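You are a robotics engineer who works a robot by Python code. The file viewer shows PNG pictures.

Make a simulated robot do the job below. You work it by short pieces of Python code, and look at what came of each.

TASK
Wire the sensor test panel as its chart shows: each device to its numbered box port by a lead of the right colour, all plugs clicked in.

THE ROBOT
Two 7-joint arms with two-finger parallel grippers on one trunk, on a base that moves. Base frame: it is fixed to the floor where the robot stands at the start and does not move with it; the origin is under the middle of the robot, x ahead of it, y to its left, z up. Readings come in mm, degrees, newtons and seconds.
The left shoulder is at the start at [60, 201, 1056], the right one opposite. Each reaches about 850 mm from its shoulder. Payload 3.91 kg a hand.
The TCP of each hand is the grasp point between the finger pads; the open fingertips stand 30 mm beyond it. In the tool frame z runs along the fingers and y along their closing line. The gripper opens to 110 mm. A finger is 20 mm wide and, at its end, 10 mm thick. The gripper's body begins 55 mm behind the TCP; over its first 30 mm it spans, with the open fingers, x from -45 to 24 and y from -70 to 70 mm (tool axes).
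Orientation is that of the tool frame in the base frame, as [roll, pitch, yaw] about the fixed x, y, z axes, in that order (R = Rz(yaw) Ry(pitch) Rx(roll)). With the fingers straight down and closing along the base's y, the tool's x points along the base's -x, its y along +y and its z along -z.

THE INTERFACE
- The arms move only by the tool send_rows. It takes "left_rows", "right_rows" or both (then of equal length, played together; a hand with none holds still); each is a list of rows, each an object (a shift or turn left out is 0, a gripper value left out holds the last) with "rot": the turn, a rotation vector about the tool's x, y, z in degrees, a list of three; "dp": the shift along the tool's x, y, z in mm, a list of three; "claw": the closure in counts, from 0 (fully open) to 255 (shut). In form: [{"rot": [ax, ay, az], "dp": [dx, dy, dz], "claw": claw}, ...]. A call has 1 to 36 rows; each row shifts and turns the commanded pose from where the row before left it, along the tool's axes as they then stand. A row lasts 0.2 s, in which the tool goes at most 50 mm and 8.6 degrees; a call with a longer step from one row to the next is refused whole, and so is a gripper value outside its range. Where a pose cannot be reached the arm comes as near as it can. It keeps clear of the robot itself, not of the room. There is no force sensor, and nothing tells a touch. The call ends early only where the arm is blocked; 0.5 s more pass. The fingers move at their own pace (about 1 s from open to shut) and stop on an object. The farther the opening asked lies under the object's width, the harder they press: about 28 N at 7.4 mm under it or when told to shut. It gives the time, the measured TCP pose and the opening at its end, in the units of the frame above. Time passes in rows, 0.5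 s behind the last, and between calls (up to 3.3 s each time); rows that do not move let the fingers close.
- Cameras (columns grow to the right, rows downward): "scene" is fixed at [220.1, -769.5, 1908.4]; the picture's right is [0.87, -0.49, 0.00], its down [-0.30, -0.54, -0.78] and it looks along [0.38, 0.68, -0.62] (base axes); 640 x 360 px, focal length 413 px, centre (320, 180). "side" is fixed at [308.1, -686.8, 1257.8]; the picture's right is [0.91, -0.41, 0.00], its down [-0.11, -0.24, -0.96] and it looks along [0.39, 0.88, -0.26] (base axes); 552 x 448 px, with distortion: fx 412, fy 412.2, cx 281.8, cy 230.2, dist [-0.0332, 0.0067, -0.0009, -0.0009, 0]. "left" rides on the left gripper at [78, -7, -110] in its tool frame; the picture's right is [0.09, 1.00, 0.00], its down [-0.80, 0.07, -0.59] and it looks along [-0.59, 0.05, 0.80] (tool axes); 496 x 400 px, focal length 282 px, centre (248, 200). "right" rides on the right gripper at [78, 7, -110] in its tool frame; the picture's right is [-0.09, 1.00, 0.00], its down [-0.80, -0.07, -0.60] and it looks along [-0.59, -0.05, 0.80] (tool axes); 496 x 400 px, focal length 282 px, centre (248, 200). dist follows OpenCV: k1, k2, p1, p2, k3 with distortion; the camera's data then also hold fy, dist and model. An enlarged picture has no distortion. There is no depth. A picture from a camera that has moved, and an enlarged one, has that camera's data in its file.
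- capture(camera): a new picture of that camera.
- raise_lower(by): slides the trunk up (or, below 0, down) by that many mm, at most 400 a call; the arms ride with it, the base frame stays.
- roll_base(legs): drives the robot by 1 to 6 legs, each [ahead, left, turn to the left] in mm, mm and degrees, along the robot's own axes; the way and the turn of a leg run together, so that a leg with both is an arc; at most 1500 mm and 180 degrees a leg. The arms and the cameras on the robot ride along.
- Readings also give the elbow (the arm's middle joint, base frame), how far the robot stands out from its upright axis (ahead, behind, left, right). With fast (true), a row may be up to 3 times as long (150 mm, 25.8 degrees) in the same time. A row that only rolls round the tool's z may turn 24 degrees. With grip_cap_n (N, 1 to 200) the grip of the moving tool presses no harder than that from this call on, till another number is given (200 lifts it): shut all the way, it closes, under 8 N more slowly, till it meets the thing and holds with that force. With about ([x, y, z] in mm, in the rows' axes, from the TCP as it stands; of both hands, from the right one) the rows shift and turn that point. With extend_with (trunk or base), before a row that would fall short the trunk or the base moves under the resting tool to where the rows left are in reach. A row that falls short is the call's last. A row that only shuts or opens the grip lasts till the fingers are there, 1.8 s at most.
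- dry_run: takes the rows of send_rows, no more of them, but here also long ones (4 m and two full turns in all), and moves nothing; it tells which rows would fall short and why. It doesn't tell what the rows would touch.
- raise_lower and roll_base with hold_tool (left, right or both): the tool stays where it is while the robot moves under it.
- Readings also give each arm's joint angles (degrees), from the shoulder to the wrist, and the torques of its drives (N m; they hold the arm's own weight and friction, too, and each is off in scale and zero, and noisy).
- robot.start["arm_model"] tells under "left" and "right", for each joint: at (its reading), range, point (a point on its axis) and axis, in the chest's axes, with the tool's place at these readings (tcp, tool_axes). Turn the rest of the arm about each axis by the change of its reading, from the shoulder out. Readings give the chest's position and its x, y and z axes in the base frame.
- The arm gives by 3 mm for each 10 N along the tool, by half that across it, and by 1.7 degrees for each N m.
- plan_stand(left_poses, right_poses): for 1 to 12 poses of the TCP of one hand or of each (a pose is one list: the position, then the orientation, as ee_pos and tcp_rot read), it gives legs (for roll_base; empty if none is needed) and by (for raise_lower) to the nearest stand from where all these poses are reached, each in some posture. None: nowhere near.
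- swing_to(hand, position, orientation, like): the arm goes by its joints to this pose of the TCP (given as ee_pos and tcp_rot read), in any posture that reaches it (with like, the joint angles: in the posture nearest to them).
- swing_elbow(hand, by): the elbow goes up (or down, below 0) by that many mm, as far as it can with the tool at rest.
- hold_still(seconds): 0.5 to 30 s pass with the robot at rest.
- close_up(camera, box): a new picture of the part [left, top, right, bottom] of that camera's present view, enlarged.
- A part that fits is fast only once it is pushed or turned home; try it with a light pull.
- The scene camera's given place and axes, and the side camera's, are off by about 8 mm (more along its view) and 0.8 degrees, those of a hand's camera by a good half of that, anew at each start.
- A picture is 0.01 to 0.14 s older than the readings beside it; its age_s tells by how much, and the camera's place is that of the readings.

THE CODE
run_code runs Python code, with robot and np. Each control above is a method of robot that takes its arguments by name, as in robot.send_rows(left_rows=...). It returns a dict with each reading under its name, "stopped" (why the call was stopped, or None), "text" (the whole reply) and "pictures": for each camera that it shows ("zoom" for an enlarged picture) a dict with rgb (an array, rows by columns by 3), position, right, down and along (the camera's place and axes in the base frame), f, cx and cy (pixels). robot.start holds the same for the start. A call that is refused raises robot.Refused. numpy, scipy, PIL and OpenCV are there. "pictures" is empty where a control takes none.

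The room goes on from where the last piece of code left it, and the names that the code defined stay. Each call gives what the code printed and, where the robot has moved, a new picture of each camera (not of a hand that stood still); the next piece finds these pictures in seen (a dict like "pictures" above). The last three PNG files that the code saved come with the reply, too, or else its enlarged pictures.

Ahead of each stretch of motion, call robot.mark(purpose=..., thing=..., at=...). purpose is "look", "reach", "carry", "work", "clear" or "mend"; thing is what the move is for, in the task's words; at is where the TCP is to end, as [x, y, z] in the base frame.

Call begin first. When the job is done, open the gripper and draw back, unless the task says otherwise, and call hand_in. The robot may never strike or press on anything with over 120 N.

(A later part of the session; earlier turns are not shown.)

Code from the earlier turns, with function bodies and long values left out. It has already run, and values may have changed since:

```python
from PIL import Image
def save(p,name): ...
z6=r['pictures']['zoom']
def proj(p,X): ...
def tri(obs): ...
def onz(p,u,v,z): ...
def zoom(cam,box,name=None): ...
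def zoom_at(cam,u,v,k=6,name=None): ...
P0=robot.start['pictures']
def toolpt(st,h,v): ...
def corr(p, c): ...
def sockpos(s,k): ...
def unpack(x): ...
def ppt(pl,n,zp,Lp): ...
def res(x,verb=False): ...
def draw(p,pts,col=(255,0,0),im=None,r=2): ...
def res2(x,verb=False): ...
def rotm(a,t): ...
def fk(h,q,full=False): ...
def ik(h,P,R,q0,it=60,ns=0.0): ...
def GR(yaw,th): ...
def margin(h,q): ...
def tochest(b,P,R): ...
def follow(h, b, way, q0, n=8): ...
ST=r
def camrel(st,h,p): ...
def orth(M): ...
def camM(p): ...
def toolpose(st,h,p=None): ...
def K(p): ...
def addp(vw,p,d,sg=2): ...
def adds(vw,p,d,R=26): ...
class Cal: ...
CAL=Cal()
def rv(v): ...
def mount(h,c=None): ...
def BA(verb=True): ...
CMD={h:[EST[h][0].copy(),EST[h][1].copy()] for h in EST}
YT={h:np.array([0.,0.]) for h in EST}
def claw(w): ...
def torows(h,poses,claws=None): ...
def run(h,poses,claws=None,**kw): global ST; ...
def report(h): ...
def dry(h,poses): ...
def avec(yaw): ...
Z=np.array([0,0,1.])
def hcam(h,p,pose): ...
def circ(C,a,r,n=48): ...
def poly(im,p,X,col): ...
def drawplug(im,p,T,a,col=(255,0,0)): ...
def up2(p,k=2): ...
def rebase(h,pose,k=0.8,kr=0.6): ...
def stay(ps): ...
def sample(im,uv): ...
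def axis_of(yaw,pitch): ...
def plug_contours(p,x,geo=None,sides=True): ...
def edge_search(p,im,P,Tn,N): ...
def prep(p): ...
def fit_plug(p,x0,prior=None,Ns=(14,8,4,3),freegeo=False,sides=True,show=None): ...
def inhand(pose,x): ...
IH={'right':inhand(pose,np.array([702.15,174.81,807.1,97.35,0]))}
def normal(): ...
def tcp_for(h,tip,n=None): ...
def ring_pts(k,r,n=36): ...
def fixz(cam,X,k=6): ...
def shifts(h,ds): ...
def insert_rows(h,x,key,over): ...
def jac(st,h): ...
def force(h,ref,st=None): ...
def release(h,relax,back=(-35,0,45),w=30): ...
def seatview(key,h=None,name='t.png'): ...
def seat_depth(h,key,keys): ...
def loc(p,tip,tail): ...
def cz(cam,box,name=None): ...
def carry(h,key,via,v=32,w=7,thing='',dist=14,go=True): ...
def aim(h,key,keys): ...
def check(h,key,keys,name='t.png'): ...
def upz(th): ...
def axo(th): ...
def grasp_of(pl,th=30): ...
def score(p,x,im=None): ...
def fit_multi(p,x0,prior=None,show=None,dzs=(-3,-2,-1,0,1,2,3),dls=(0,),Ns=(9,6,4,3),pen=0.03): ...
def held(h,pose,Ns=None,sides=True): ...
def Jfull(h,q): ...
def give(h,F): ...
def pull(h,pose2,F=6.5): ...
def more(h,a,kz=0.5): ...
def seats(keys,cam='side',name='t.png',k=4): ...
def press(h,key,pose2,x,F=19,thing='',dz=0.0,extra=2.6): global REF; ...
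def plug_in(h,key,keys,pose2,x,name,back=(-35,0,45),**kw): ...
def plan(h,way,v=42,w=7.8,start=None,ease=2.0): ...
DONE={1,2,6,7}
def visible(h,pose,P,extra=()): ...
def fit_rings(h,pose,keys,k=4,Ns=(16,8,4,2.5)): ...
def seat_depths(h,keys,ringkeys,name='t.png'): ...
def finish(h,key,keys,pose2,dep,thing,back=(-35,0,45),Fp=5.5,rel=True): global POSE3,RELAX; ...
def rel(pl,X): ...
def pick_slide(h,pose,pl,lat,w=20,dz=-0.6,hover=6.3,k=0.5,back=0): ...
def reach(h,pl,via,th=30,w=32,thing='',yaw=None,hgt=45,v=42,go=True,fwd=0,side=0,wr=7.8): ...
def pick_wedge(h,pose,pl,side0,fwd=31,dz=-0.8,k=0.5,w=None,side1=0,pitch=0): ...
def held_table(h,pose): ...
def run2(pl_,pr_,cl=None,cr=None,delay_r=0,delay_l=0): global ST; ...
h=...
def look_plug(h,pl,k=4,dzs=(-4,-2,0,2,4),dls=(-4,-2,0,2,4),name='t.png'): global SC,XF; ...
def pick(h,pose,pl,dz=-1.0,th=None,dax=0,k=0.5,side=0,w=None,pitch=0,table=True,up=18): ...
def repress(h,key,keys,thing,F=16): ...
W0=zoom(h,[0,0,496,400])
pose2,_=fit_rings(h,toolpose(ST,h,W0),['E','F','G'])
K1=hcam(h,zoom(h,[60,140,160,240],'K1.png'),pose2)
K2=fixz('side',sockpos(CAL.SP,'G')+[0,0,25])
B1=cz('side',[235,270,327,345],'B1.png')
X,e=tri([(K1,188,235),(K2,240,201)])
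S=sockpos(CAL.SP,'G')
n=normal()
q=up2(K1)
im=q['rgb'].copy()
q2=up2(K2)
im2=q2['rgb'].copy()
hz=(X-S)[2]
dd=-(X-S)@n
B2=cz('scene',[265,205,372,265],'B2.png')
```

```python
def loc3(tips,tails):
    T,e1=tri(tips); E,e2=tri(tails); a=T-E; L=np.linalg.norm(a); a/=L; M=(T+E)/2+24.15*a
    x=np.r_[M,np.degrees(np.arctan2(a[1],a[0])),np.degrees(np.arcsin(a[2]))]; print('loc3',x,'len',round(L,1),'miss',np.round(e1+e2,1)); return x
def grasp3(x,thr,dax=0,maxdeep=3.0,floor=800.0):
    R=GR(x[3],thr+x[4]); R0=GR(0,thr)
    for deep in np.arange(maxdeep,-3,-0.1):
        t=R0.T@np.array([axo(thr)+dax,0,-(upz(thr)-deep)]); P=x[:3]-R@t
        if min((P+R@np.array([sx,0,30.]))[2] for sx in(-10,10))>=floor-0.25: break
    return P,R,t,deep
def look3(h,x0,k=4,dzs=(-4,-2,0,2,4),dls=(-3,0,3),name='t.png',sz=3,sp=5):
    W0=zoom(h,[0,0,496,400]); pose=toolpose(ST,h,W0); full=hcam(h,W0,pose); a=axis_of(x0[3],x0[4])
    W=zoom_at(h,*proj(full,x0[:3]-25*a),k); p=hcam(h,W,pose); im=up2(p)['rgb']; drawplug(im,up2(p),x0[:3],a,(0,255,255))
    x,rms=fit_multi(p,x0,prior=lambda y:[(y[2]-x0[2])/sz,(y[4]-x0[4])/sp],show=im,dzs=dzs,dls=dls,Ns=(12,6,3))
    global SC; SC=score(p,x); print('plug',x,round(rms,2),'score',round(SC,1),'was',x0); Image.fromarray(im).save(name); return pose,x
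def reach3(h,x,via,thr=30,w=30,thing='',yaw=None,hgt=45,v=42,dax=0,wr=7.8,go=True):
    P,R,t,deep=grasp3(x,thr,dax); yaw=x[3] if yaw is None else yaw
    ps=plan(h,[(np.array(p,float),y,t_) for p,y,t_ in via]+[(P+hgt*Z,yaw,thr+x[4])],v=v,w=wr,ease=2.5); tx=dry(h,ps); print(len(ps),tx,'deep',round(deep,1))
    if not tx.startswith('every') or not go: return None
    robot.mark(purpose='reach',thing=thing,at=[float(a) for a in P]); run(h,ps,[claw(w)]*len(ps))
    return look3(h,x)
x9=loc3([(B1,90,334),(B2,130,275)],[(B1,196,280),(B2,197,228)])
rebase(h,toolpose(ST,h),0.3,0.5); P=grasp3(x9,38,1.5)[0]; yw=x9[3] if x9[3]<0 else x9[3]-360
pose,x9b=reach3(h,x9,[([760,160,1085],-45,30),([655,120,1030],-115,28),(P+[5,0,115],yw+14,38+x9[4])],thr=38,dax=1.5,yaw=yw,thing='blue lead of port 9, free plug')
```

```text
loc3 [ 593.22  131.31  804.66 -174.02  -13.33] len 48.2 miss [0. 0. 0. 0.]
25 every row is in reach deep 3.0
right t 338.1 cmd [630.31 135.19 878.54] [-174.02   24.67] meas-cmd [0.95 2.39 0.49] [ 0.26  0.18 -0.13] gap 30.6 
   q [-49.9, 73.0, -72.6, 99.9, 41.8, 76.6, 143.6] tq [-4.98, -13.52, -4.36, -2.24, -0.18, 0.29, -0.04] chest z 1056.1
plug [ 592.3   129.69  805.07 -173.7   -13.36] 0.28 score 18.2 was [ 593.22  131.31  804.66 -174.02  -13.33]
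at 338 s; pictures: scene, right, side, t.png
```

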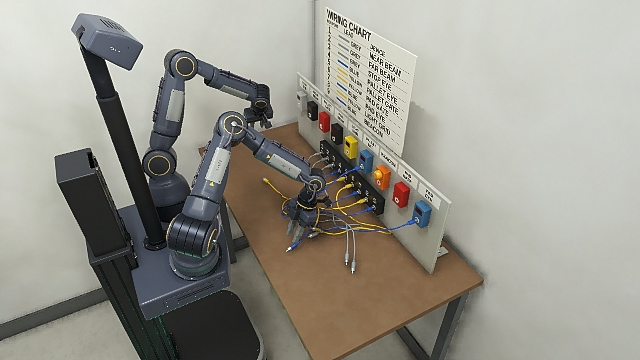

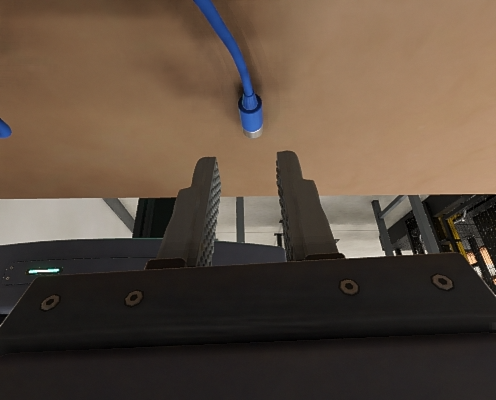

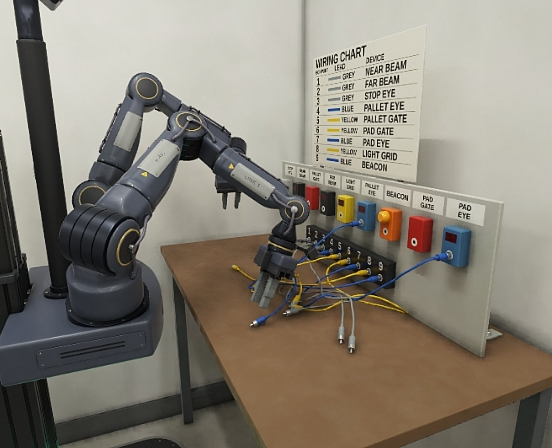

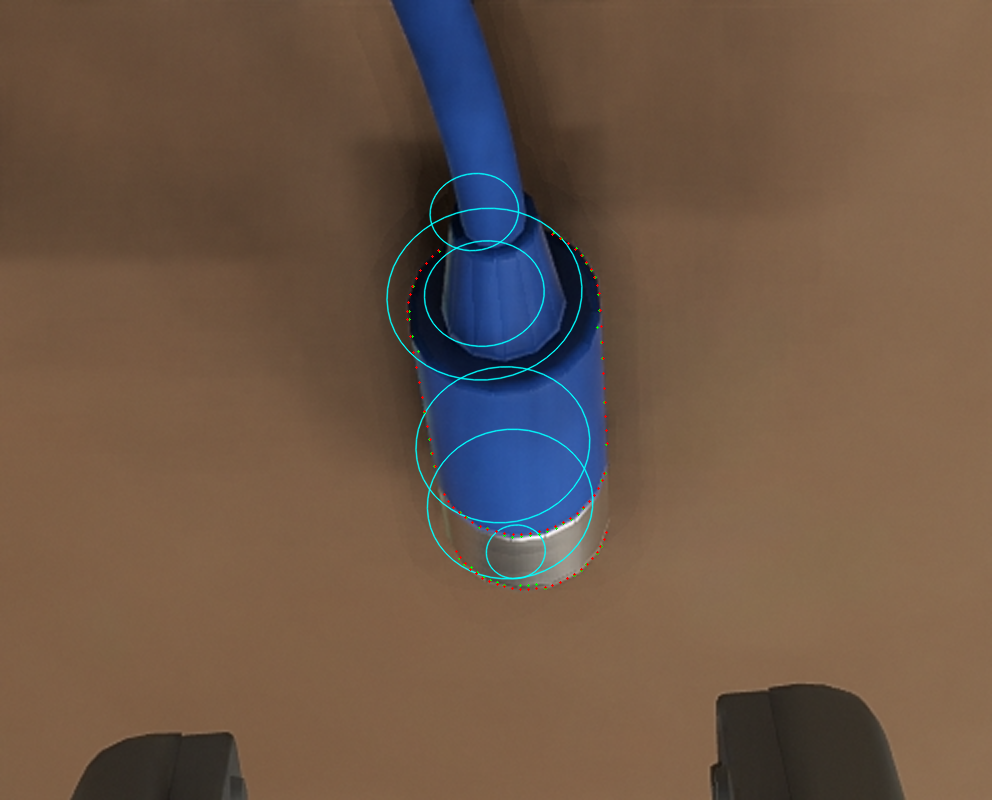

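```python
def pick3(h,pose,x,thr=30,dax=0,dz=-1.0,k=0.5,side=0,w=None,up=18,maxdeep=3.0):
    rebase(h,pose,k,0.5); yaw=x[3]+360*round((YT[h][0]-x[3])/360); P,R,t,deep=grasp3(x,thr,dax,maxdeep); th=thr+x[4]
    IH[h]=(t,R.T@axis_of(x[3],x[4])); g=P+dz*Z+side*avec(x[3]+90)
    ps=plan(h,[(g+[0,0,up],yaw,th),(g,yaw,th)],v=16,w=5); ps+=[ps[-1]]
    run(h,ps,[None if w is None else claw(w)]*(len(ps)-1)+[255])
    W0=zoom(h,[0,0,496,400]); pose=toolpose(ST,h,W0); xx,rms,im=held(h,pose); ih=inhand(pose,xx)
    print('held',xx,round(rms,2),ih,'planned',IH[h],'deep',round(deep,1)); Image.fromarray(im[::2,::2]).save('held.png')
    ok=11.5<ST[h+'_finger_gap']<14.5 and np.linalg.norm(ih[0]-IH[h][0])<4.5 and rms<0.9 and np.degrees(np.arccos(ih[1]@IH[h][1]))<5
    if ok: IH[h]=ih
    return ok
def gaps(h):
    t,a=IH[h]; up=np.cross(a,[0,1,0]); up*=np.sign(-up[0]); f=t-8.8*a
    c=np.array([-10,0,30.]); e=np.array([0,0,-1.]); s=(23.5-(c-f)@up)/(e@up)
    print('front corner gap',round(-(c-f)@a,1),'gap at lamp height',round(-(c+s*e-f)@a,1))
ok=pick3(h,pose,x9b,38,1.5); gaps(h)
if ok:
    c=CMD[h][0]; y0,t0=YT[h]
    ps=carry(h,'G',[(c+[0,0,42],y0+4,t0+1),([660,90,985],-115,32),([740,75,1055],-50,36),([825,97,1040],-8,38)],v=32,w=7.8,thing='blue lead of port 9, plug to BEACON')
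    pose2,x=aim(h,'G',['F','G','H']); IH[h]=inhand(pose2,x); gaps(h); B1=cz('side',[225,225,405,365],'B1.png')
```

```text
right t 340.0 cmd [629.36 133.79 832.97] [-173.7    24.64] meas-cmd [-1.24 -2.26 -0.37] [-0.03  0.06  0.1 ] gap 13.2 
   q [-46.3, 77.1, -68.4, 100.2, 44.9, 70.8, 141.9] tq [-5.05, -13.95, -4.22, -1.93, -0.34, 0.36, 0.01] chest z 1056.1
held [ 592.02  128.15  804.99 -173.62  -12.67] 0.5 (array([-21.5 ,   0.04,  40.19]), array([-0.8 ,  0.  ,  0.61])) planned (array([-21.84,   0.  ,  41.81]), array([-0.79,  0.  ,  0.62])) deep 3.0
front corner gap 6.5 gap at lamp height 23.6
28 every row is in reach
right t 346.1 cmd [ 886.01  100.28 1019.24] [-0.64 37.33] meas-cmd [-0.29  2.26 -0.41] [-0.2  -0.03  0.21] gap 13.1 
   q [-22.4, 37.4, -26.2, 85.2, -12.1, 23.5, 9.5] tq [-5.92, -14.08, 0.08, -6.12, -0.19, -0.76, 0.04] chest z 1055.7
rings: d [-0.04 -0.   -0.01 -0.98  0.33  0.09] med res px 0.23 n {'F': 20, 'G': 8, 'H': 36}
tip depth -14.97 lat [ 0.02  1.99 -0.91] yaw,pitch [-1.15 -0.05] rms 0.48 
  inhand [-21.57  -0.32  40.49] was [-21.5    0.04  40.19] pose-cmd [-1.16  2.33 -0.97]
front corner gap 6.8 gap at lamp height 23.7
at 346 s; pictures: scene, right, side, held.png, t.png, B1.png
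```

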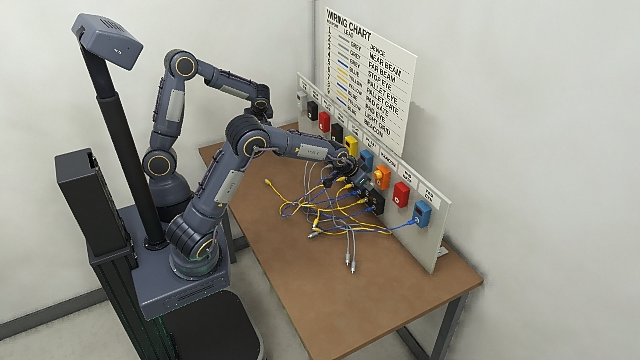

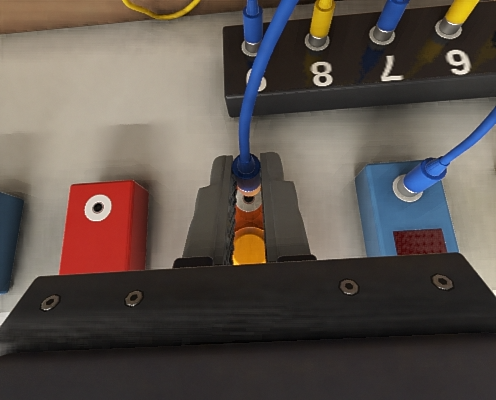

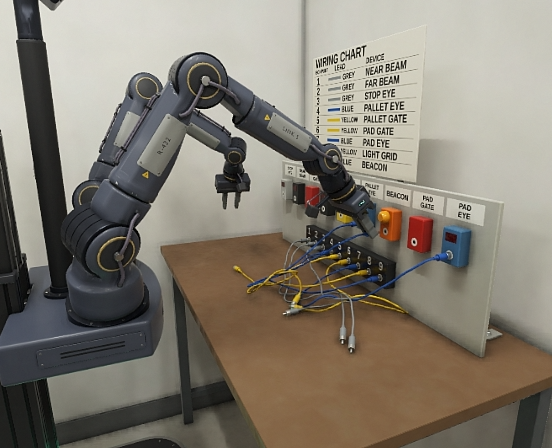

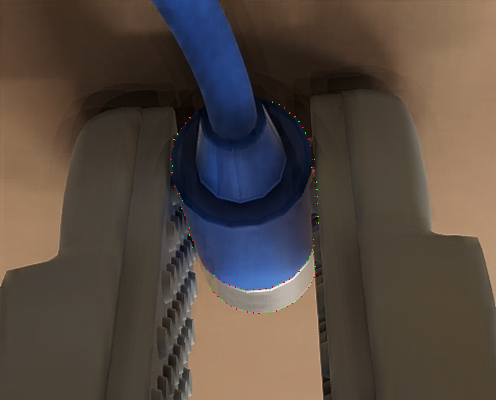

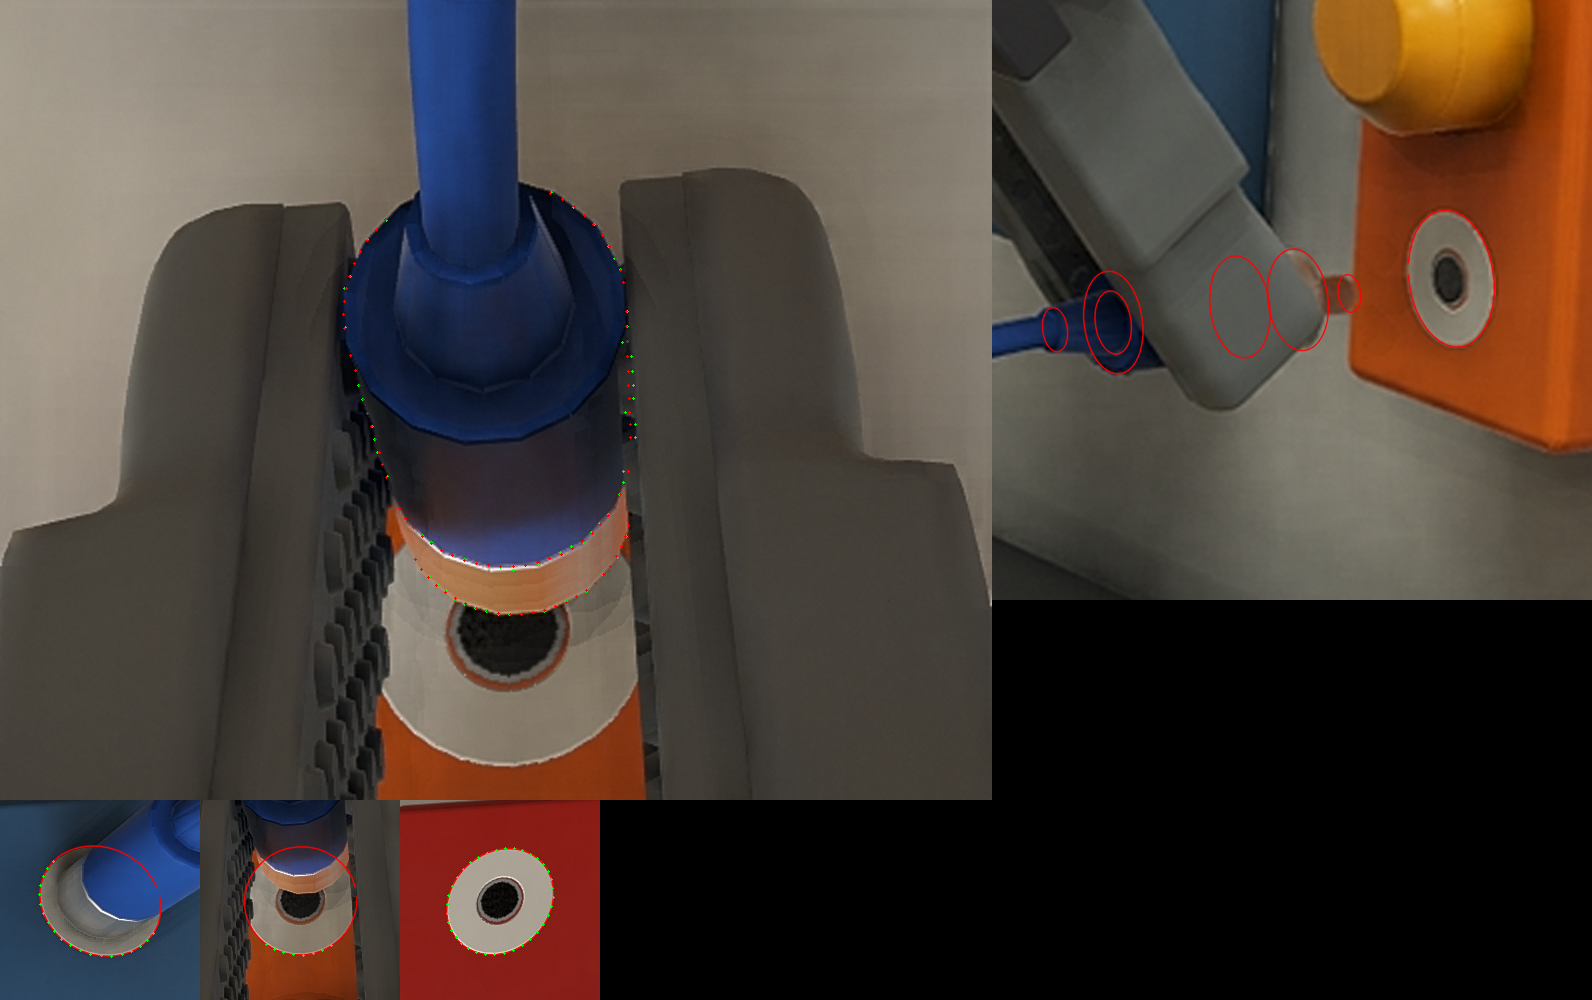

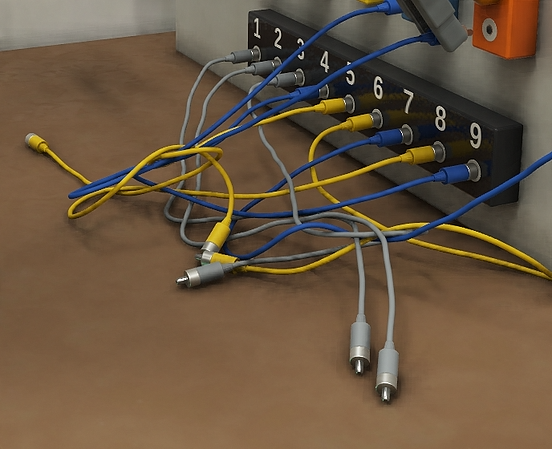

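```python
def finish(h,key,keys,pose2,dep,thing,back=(-35,0,45),Fp=4.5,rel=True):
    relax=pull(h,pose2,Fp)
    pose3,x,dep2=check(h,key,keys,'t2.png')
    if dep2>8.15 and dep2>dep-0.45:
        robot.mark(purpose='clear',thing=thing,at=[float(a) for a in CMD[h][0]+np.array(back)])
        release(h,relax*0.8,back=back); seat_depths(h,[key],keys,'t3.png')
        return True
    print('MOVED IN THE PULL'); global RELAX,POSE3; RELAX=relax; POSE3=pose3; return False
x[:3]+=np.array([0,-0.3,0.1])
ok,pose2,dep=plug_in(h,'G',['F','G','H'],pose2,x,'blue plug in the BEACON',extra=2.4,back=(-38,0,43))
if ok: DONE.add('G')
B1=cz('side',[270,275,370,360],'B1.png'); B2=cz('scene',[280,205,400,280],'B2.png')
```

```text
give [5.62 0.84 5.15]
right t 348.5 cmd [ 916.53  101.53 1024.49] [-0.64 37.33] meas-cmd [-5.43 -2.27 -4.37] [-0.24  1.62  0.26] gap 13.1 
   q [-18.7, 41.2, -23.2, 76.7, -10.4, 29.3, 7.1] tq [-6.4, -18.68, -0.06, -14.39, -0.48, -4.24, 0.06] chest z 1055.3
rings: d [-0.01 -0.01  0.01 -0.75  0.6   0.17] med res px 0.23 n {'F': 19, 'G': 6, 'H': 36}
depth if centred 8.82 | raw 8.83 lat [ 0.    0.03 -0.01] yaw,pitch [-0.92 -2.13] rms 0.27 
  inhand [-21.    -0.21  40.02] was [-21.63  -0.62  40.42] pose-cmd [-6.6  -1.36 -4.44] force (array([13.36, -1.25,  7.77]), 20.1)
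right t 349.4 cmd [ 907.59  100.11 1017.97] [-0.64 37.33] meas-cmd [ 2.86 -0.38  0.1 ] [-0.17 -0.23  0.4 ] gap 13.1 
   q [-19.1, 40.3, -23.7, 79.2, -10.9, 25.9, 7.5] tq [-4.0, -14.93, -1.1, -5.38, -0.43, -0.21, 0.05] chest z 1056.7
rings: d [ 0.04 -0.01 -0.02 -0.84  0.25  0.36] med res px 0.24 n {'F': 20, 'G': 6, 'H': 36}
depth if centred 8.8 | raw 9.09 lat [ 0.    0.01 -0.1 ] yaw,pitch [-0.75 -0.17] rms 0.48 
  inhand [-21.17  -0.19  40.14] was [-21.63  -0.62  40.42] pose-cmd [ 1.76 -0.07  0.91] force (array([-3.1 , -2.63,  0.52]), -2.9)
right t 351.0 cmd [ 871.11  100.21 1061.95] [-0.64 37.33] meas-cmd [ 0.9  -1.91  2.76] [-0.07 -0.11  0.1 ] gap 29.9 
   q [-25.1, 31.6, -26.9, 85.4, -13.4, 29.3, 9.7] tq [-5.45, -12.12, 0.51, -6.39, -0.19, -0.58, 0.08] chest z 1056.5
rings: d [ 0.    0.   -0.03 -1.78  0.27 -0.13] med res px 0.02 n {'F': 23, 'G': 26, 'H': 36}
socket G depth 8.65 yaw,pitch [-0.71 -0.26] rms 0.28
at 351 s; pictures: scene, right, side, t3.png, B1.png, B2.png
```

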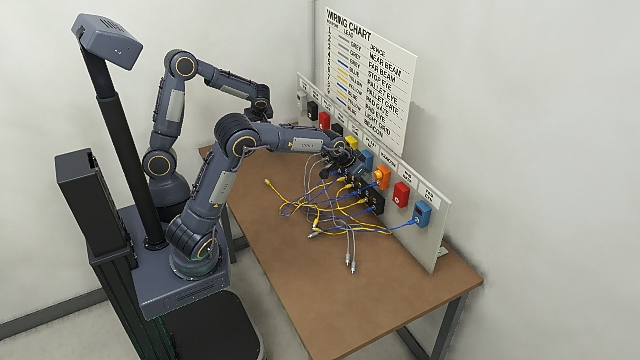

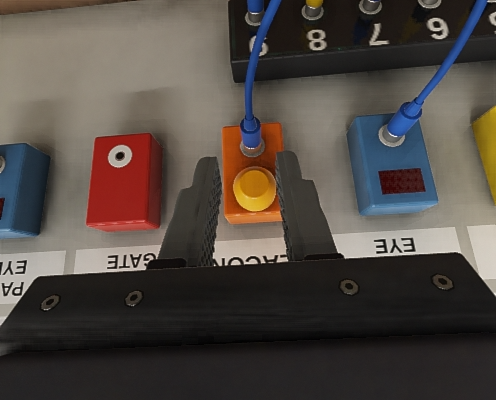

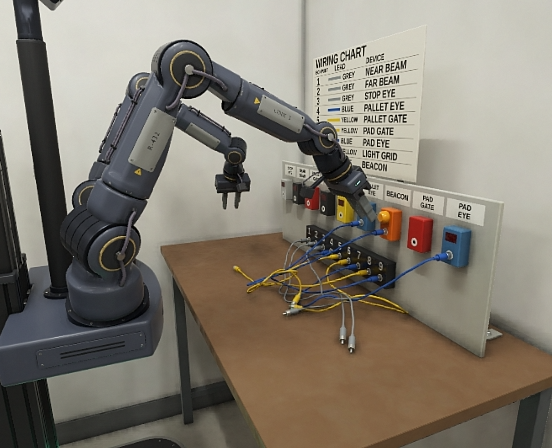

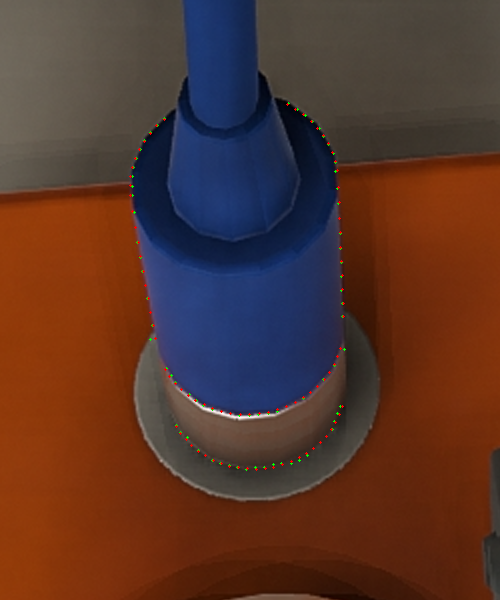

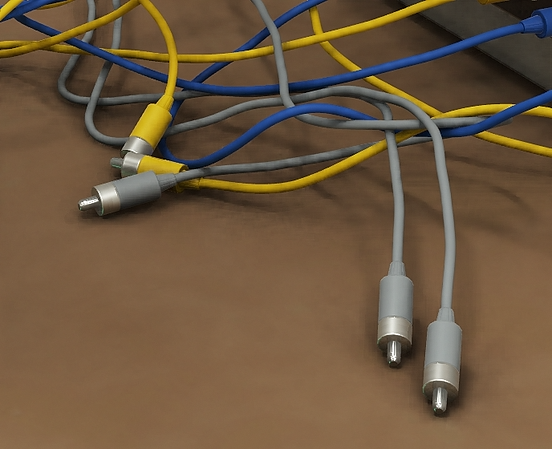

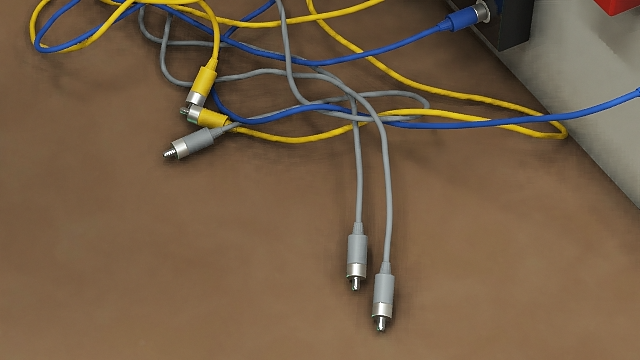

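```python
pz=corr(z6,CAL.cs['scene'])
pts=[(303,263),(330,257),(362,247),(400,241),(430,228),(455,215),(480,204),(505,198),(525,191),(555,188),(573,192),(582,205),(577,217),(560,227),(530,234),(500,241),(470,250),(445,261),(410,267),(380,279),(345,287),(318,295)]
X=np.array([onz(pz,u,v,802.5) for u,v in pts]); print('cable between boots',np.linalg.norm(np.diff(X,axis=0),axis=1).sum())
T1=cz('scene',[255,160,362,220],'T1.png'); T2=cz('scene',[300,190,407,250],'T2.png'); T3=cz('side',[232,238,332,319],'T3.png')
```

```text
cable between boots 630.1759066063902
at 351 s; pictures: T1.png, T2.png, T3.png
```

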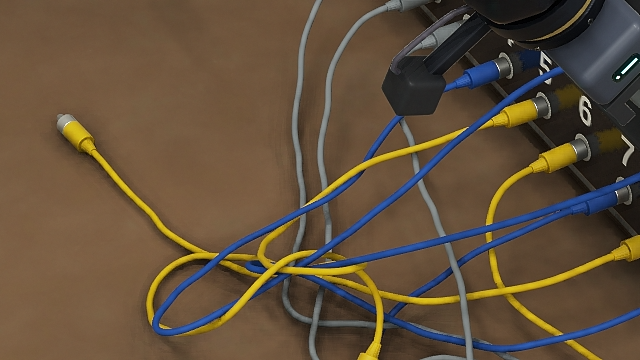

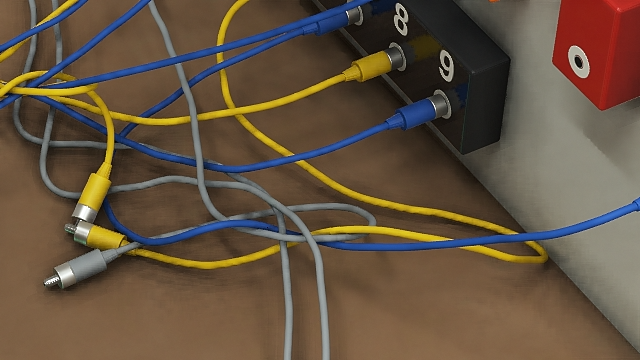

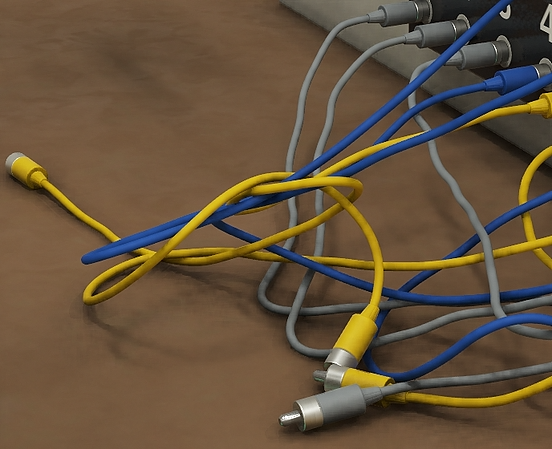

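```python
T4=cz('side',[278,255,370,330],'T4.png'); T5=cz('side',[325,262,417,337],'T5.png'); T6=cz('side',[275,215,375,296],'T6.png')
```

```text
at 351 s; pictures: T4.png, T5.png, T6.png
```

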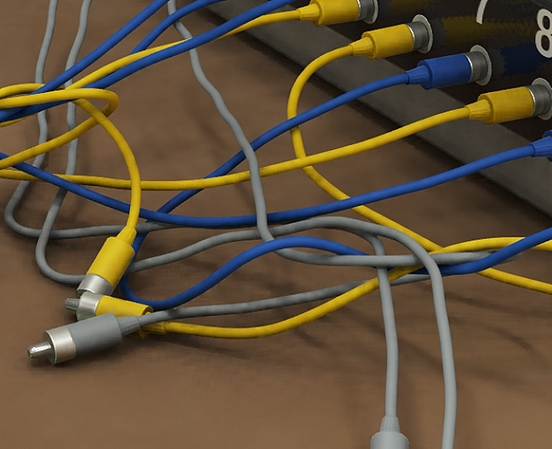

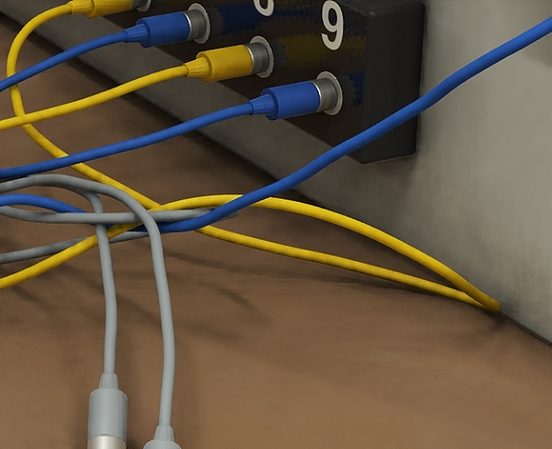

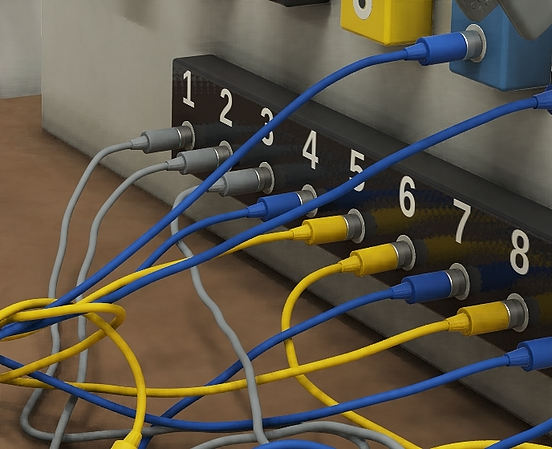

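```python
sd=corr(P0['side'],CAL.cs['side']); print('wall foot',onz(sd,60,437,0),onz(sd,185,416,0),onz(sd,225,402,0))
scn=corr(P0['scene'],CAL.cs['scene']); print(onz(scn,160,280,0),onz(scn,235,250,0))
h='left'; n=normal(); want=np.array([-22.1,0,39.2]); R=GR(CAL.SP[2],30); Pg=sockpos(CAL.SP,3)+8.5*n-R@want; print(Pg)
ps=plan(h,[([770,520,1010],40,30),(Pg+[-45,8,62],3,30),(Pg+[-30,0,40],CAL.SP[2],30)],ease=2.5)
ps2=ps+plan(h,[(Pg,CAL.SP[2],30),(Pg+[-45,0,8],0,30),([790,520,980],40,30),([660,700,1170],65,30),([545,840,1340],60,30),([700,790,1200],20,30),([850,729,1030],0,30),([922,729,1027],0,30)],start=ps[-1])
print(len(ps),dry(h,ps),dry(h,ps2))
```

```text
wall foot [  49.59 1010.15    0.  ] [550.5  922.94   0.  ] [740.52 941.76   0.  ]
[144.9  941.65   0.  ] [592.92 950.47   0.  ]
[914.53 409.34 898.18]
14 every row is in reach every row is in reach
at 351 s; pictures: scene, side
```

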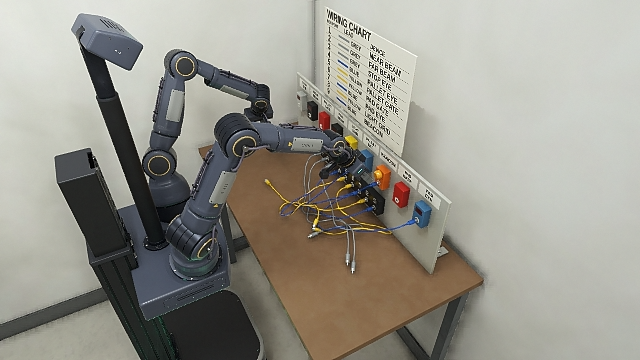

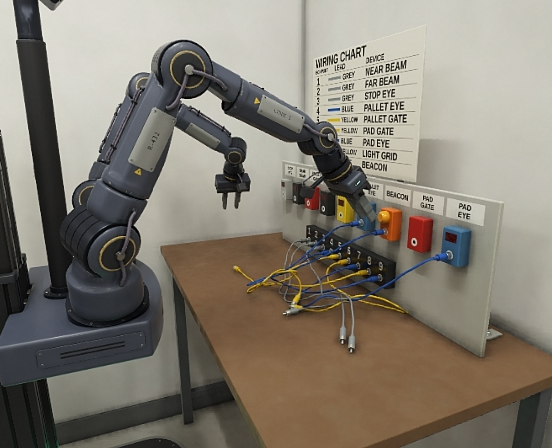

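```python
a=robot.capture(camera='side'); b=robot.capture(camera='scene')
from PIL import Image
Image.fromarray(a['pictures']['side']['rgb']).resize((1104,896),Image.LANCZOS).save('s1.png')
Image.fromarray(b['pictures']['scene']['rgb']).resize((1280,720),Image.LANCZOS).save('s2.png')
```

```text
at 351 s; pictures: s1.png, s2.png
```

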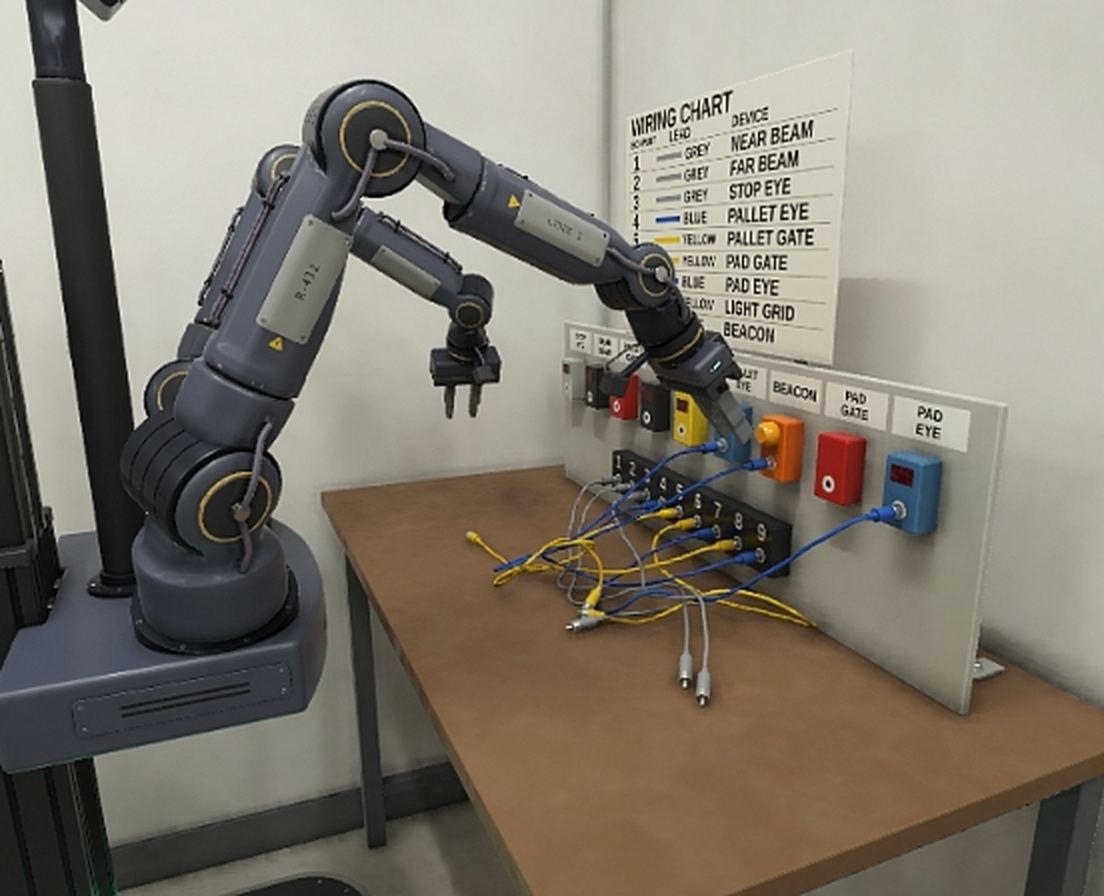

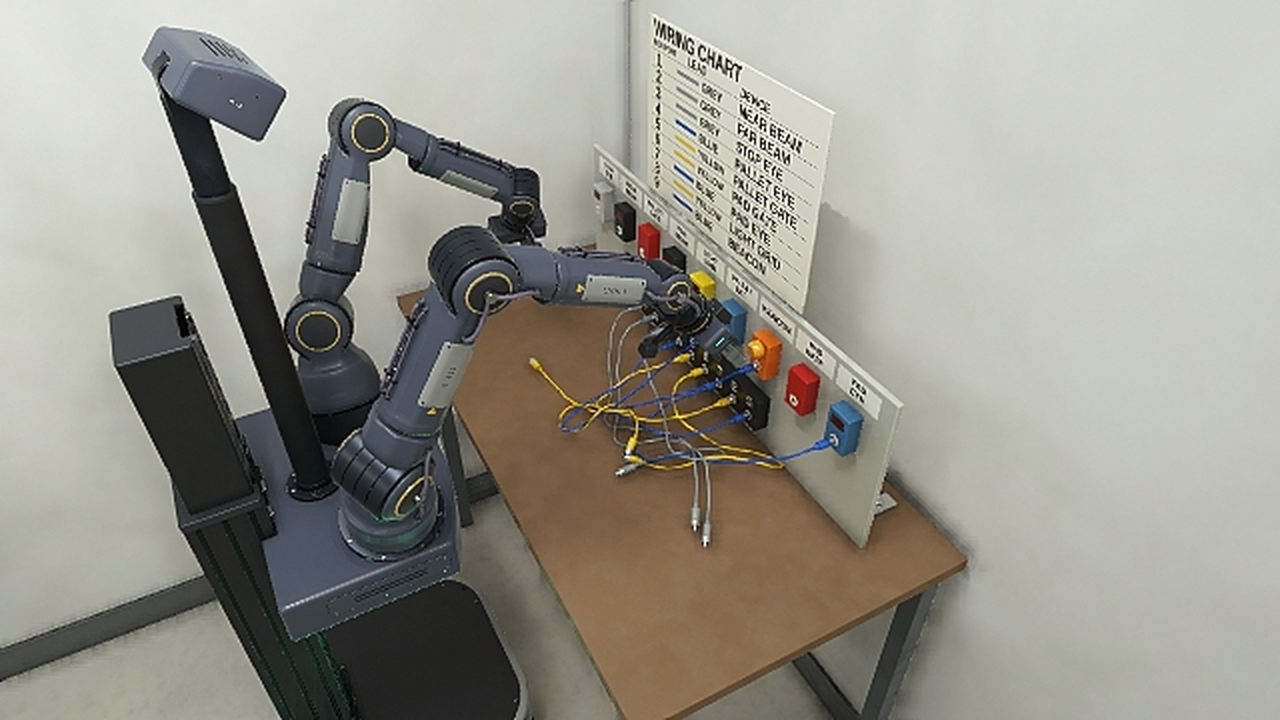

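```python
a=zoom('side',[225,215,415,365],'z1.png'); b=zoom('scene',[255,140,405,280],'z2.png'); c=zoom('right',[0,0,496,400],'z3.png')
print(ST['text'][:1500] if 'text' in ST else ST.keys())
print(CMD,YT,DONE)
```

```text
t: 351.0
left_ee_pos: [723.0, 671.4, 1001.5]
left_tcp_rot: [-179.8, 30.1, -95.0]
left_finger_gap: 30.8
left_joint angles: [-10.5, 27.3, -16.7, 95.9, -49.8, 61.1, 106.9]
left_joint torques: [-4.08, -10.59, 1.3, -5.78, -0.41, 0.18, 0.0]
left_elbow: [451.8, 583.5, 1346.8]
right_ee_pos: [872.5, 98.1, 1064.2]
right_tcp_rot: [-179.9, 37.4, 179.5]
right_finger_gap: 29.9
right_joint angles: [-25.1, 31.6, -26.9, 85.4, -13.4, 29.3, 9.7]
right_joint torques: [-5.45, -12.12, 0.51, -6.39, -0.19, -0.58, 0.08]
right_elbow: [458.9, 75.4, 1353.5]
right joints allow a turn about the tool's z of: [210.0, -210.0]
trunk travel left (down, up): [-500.0, 90.0]
robot x, y, heading: [236.9, 307.5, 0.3]
stands out: [660.0, 287.0, 389.0, 294.0]
chest position: [240.7, 306.2, 1056.5]
chest axes: [[1.0, 0.003, -0.0022], [-0.003, 1.0, -0.0002], [0.0022, 0.0002, 1.0]]
{'left': [array([ 720.73,  669.69, 1000.78]), array([[-0.08, -1.  ,  0.04],
       [-0.86,  0.09,  0.5 ],
       [-0.5 ,  0.  , -0.87]])], 'right': [array([ 871.11,  100.21, 1061.95]), array([[-0.8 ,  0.01,  0.61],
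       [ 0.01,  1.  , -0.01],
       [-0.61,  0.  , -0.8 ]])]} {'left': array([85., 30.]), 'right': array([-0.64, 37.33])} {1, 2, 3, 4, 'I', 6, 7, 8, 9, 5, 'G', 'F'}
at 351 s; pictures: z1.png, z2.png, z3.png
```

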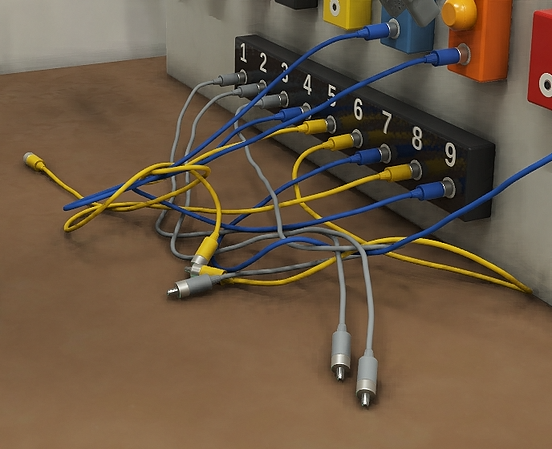

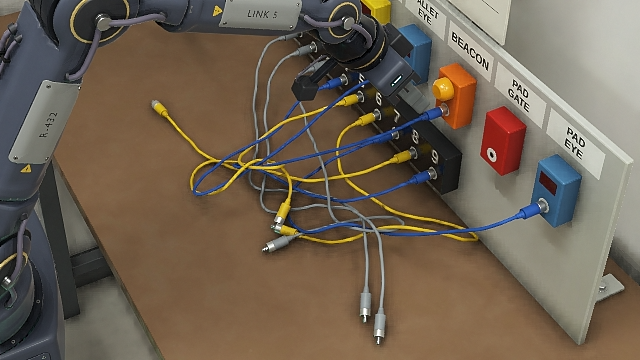

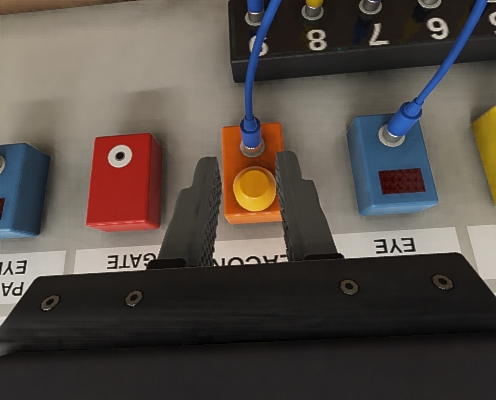

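```python
def big(cam,box,name,k=2):
    W=zoom(cam,box); im=W['rgb']; Image.fromarray(im).resize((im.shape[1]*k,im.shape[0]*k),Image.LANCZOS).save(name); return W
big('side',[275,270,367,345],'z1.png'); big('scene',[295,190,402,250],'z2.png'); big('side',[270,225,362,300],'z3.png')
```

```text
at 351 s; pictures: z1.png, z2.png, z3.png
```

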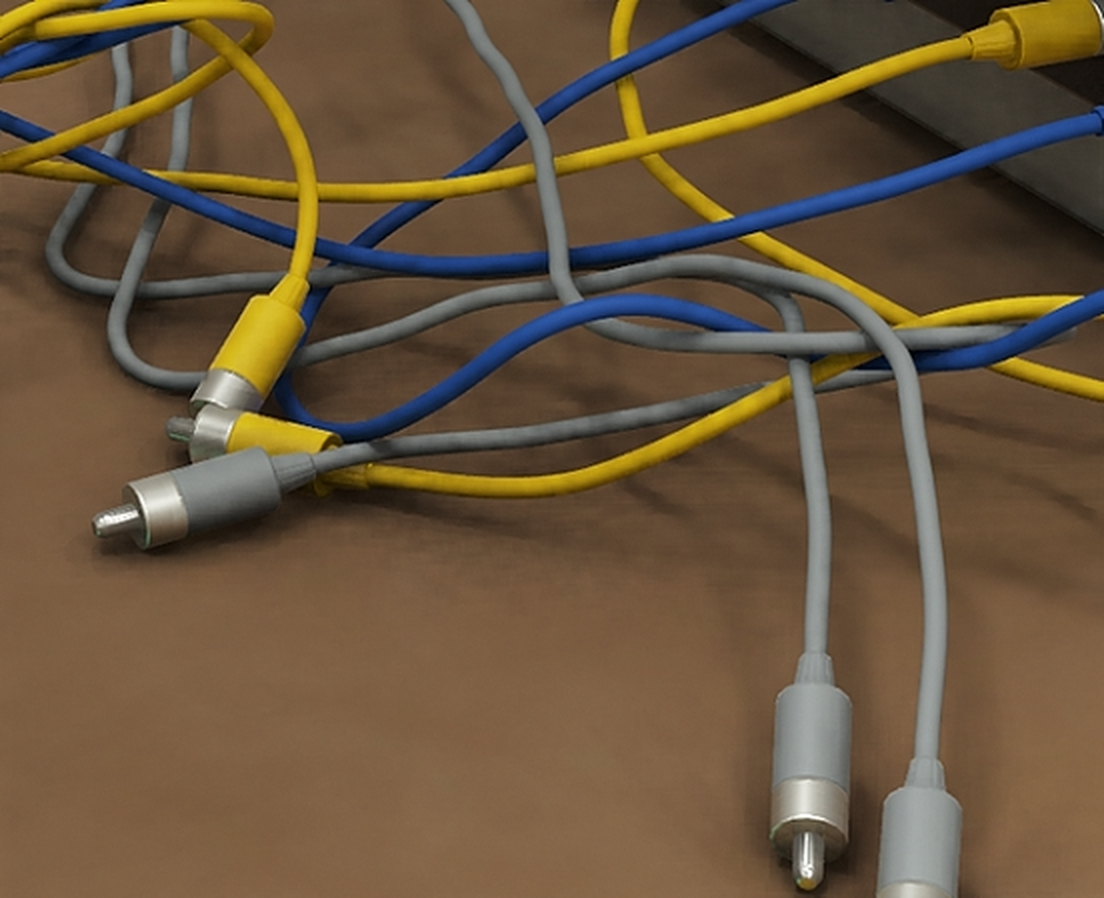

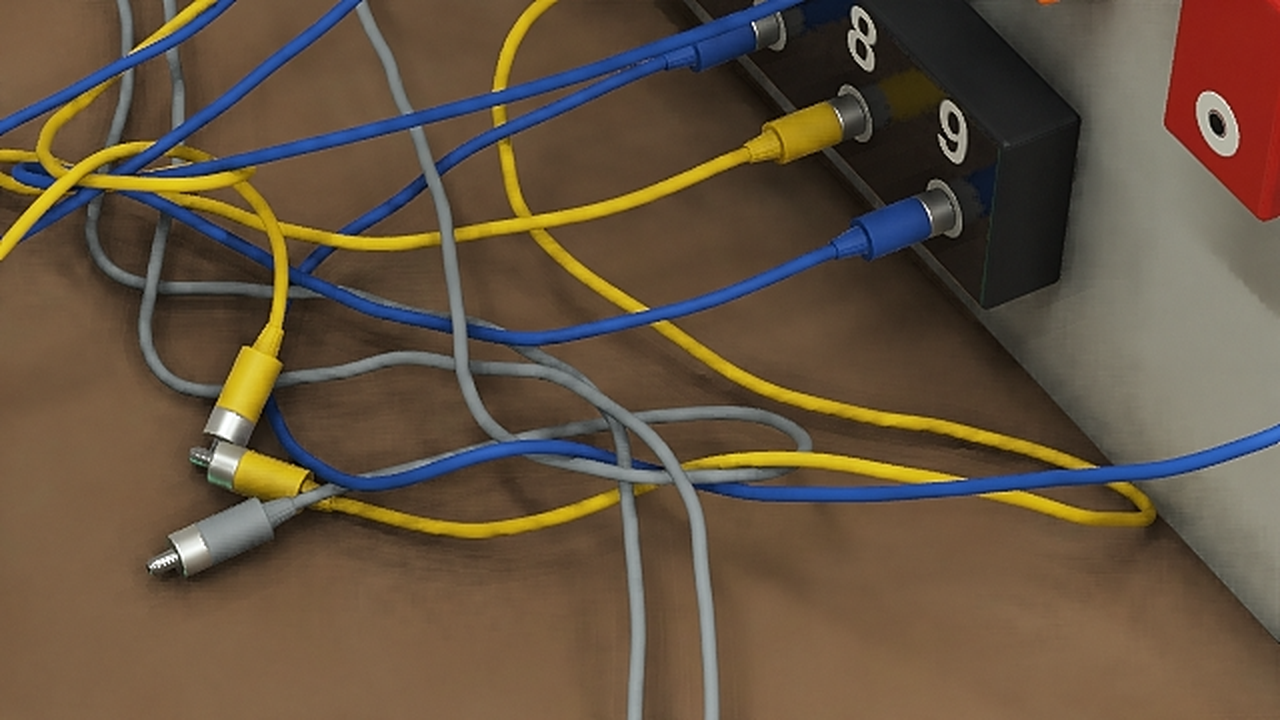

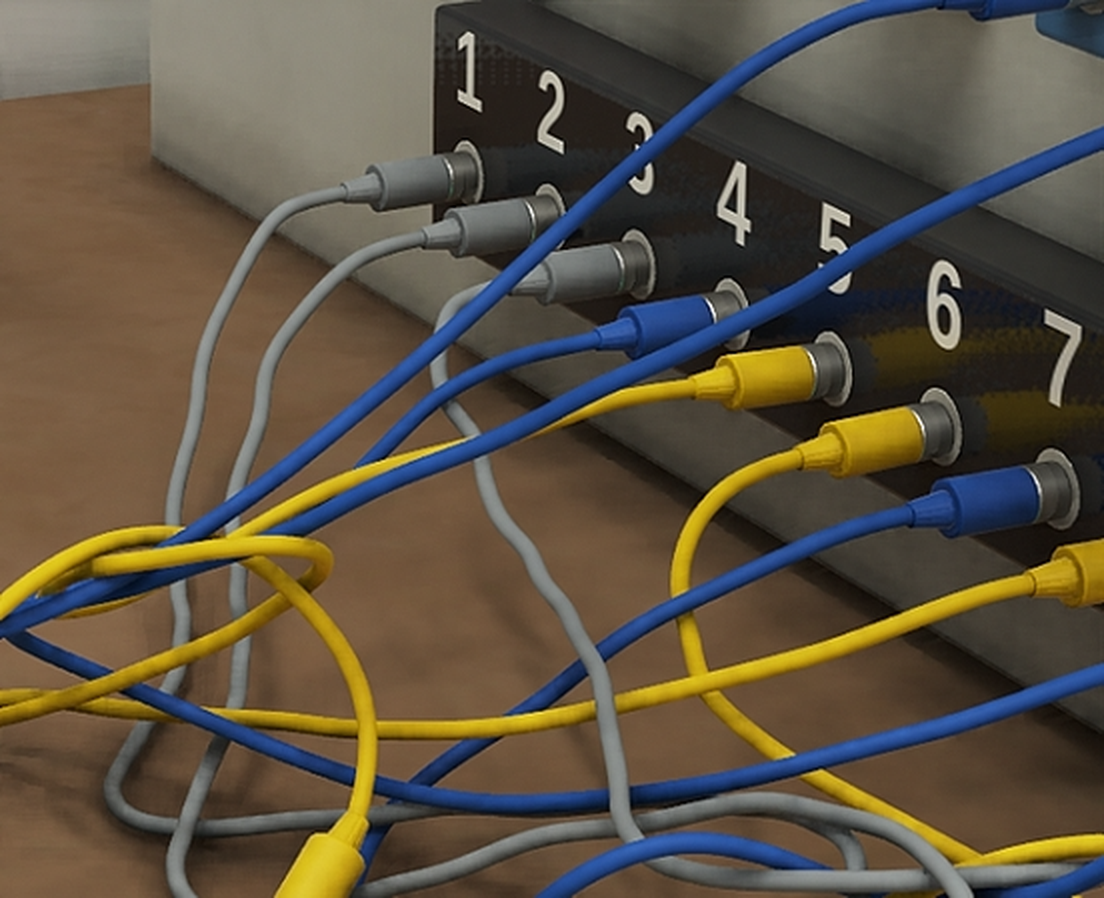

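```python
h='left'; rebase(h,toolpose(ST,h),0.3,0.5)
n=normal(); S=sockpos(CAL.SP,3); want=np.array([-22.1,0,39.2]); yw=CAL.SP[2]
Pg=S+8.3*n-GR(yw,30)@want; print(Pg)
ps=plan(h,[(np.array([785,530,1000.]),38,30),(Pg+[-28,0,42],yw,30)],v=40,w=7.8,ease=2.5); print(len(ps),dry(h,ps))
robot.mark(purpose='mend',thing='grey lead at port 3, threaded through other leads',at=[float(a) for a in Pg])
run(h,ps,[claw(30)]*len(ps))
print(seat_depths(h,[3],[2,3,4]))
```

```text
[914.33 409.34 898.18]
14 every row is in reach
left t 354.9 cmd [886.33 409.34 940.18] [-0.62 30.  ] meas-cmd [ 1.88 -0.47  1.63] [-0.18  0.02  0.1 ] gap 30.8 
   q [-8.2, 49.3, 8.3, 79.4, -54.8, 36.4, 47.3] tq [-5.68, -16.18, 3.05, -5.56, -0.18, -0.36, -0.01] chest z 1054.8
rings: d [-0.03  0.    0.03 -1.8  -0.76  1.04] med res px 0.02 n {2: 20, 3: 24, 4: 23}
socket 3 depth 8.37 yaw,pitch [ 1.87 -0.9 ] rms 0.34
{3: 8.37}
at 355 s; pictures: scene, left, side, t.png
```

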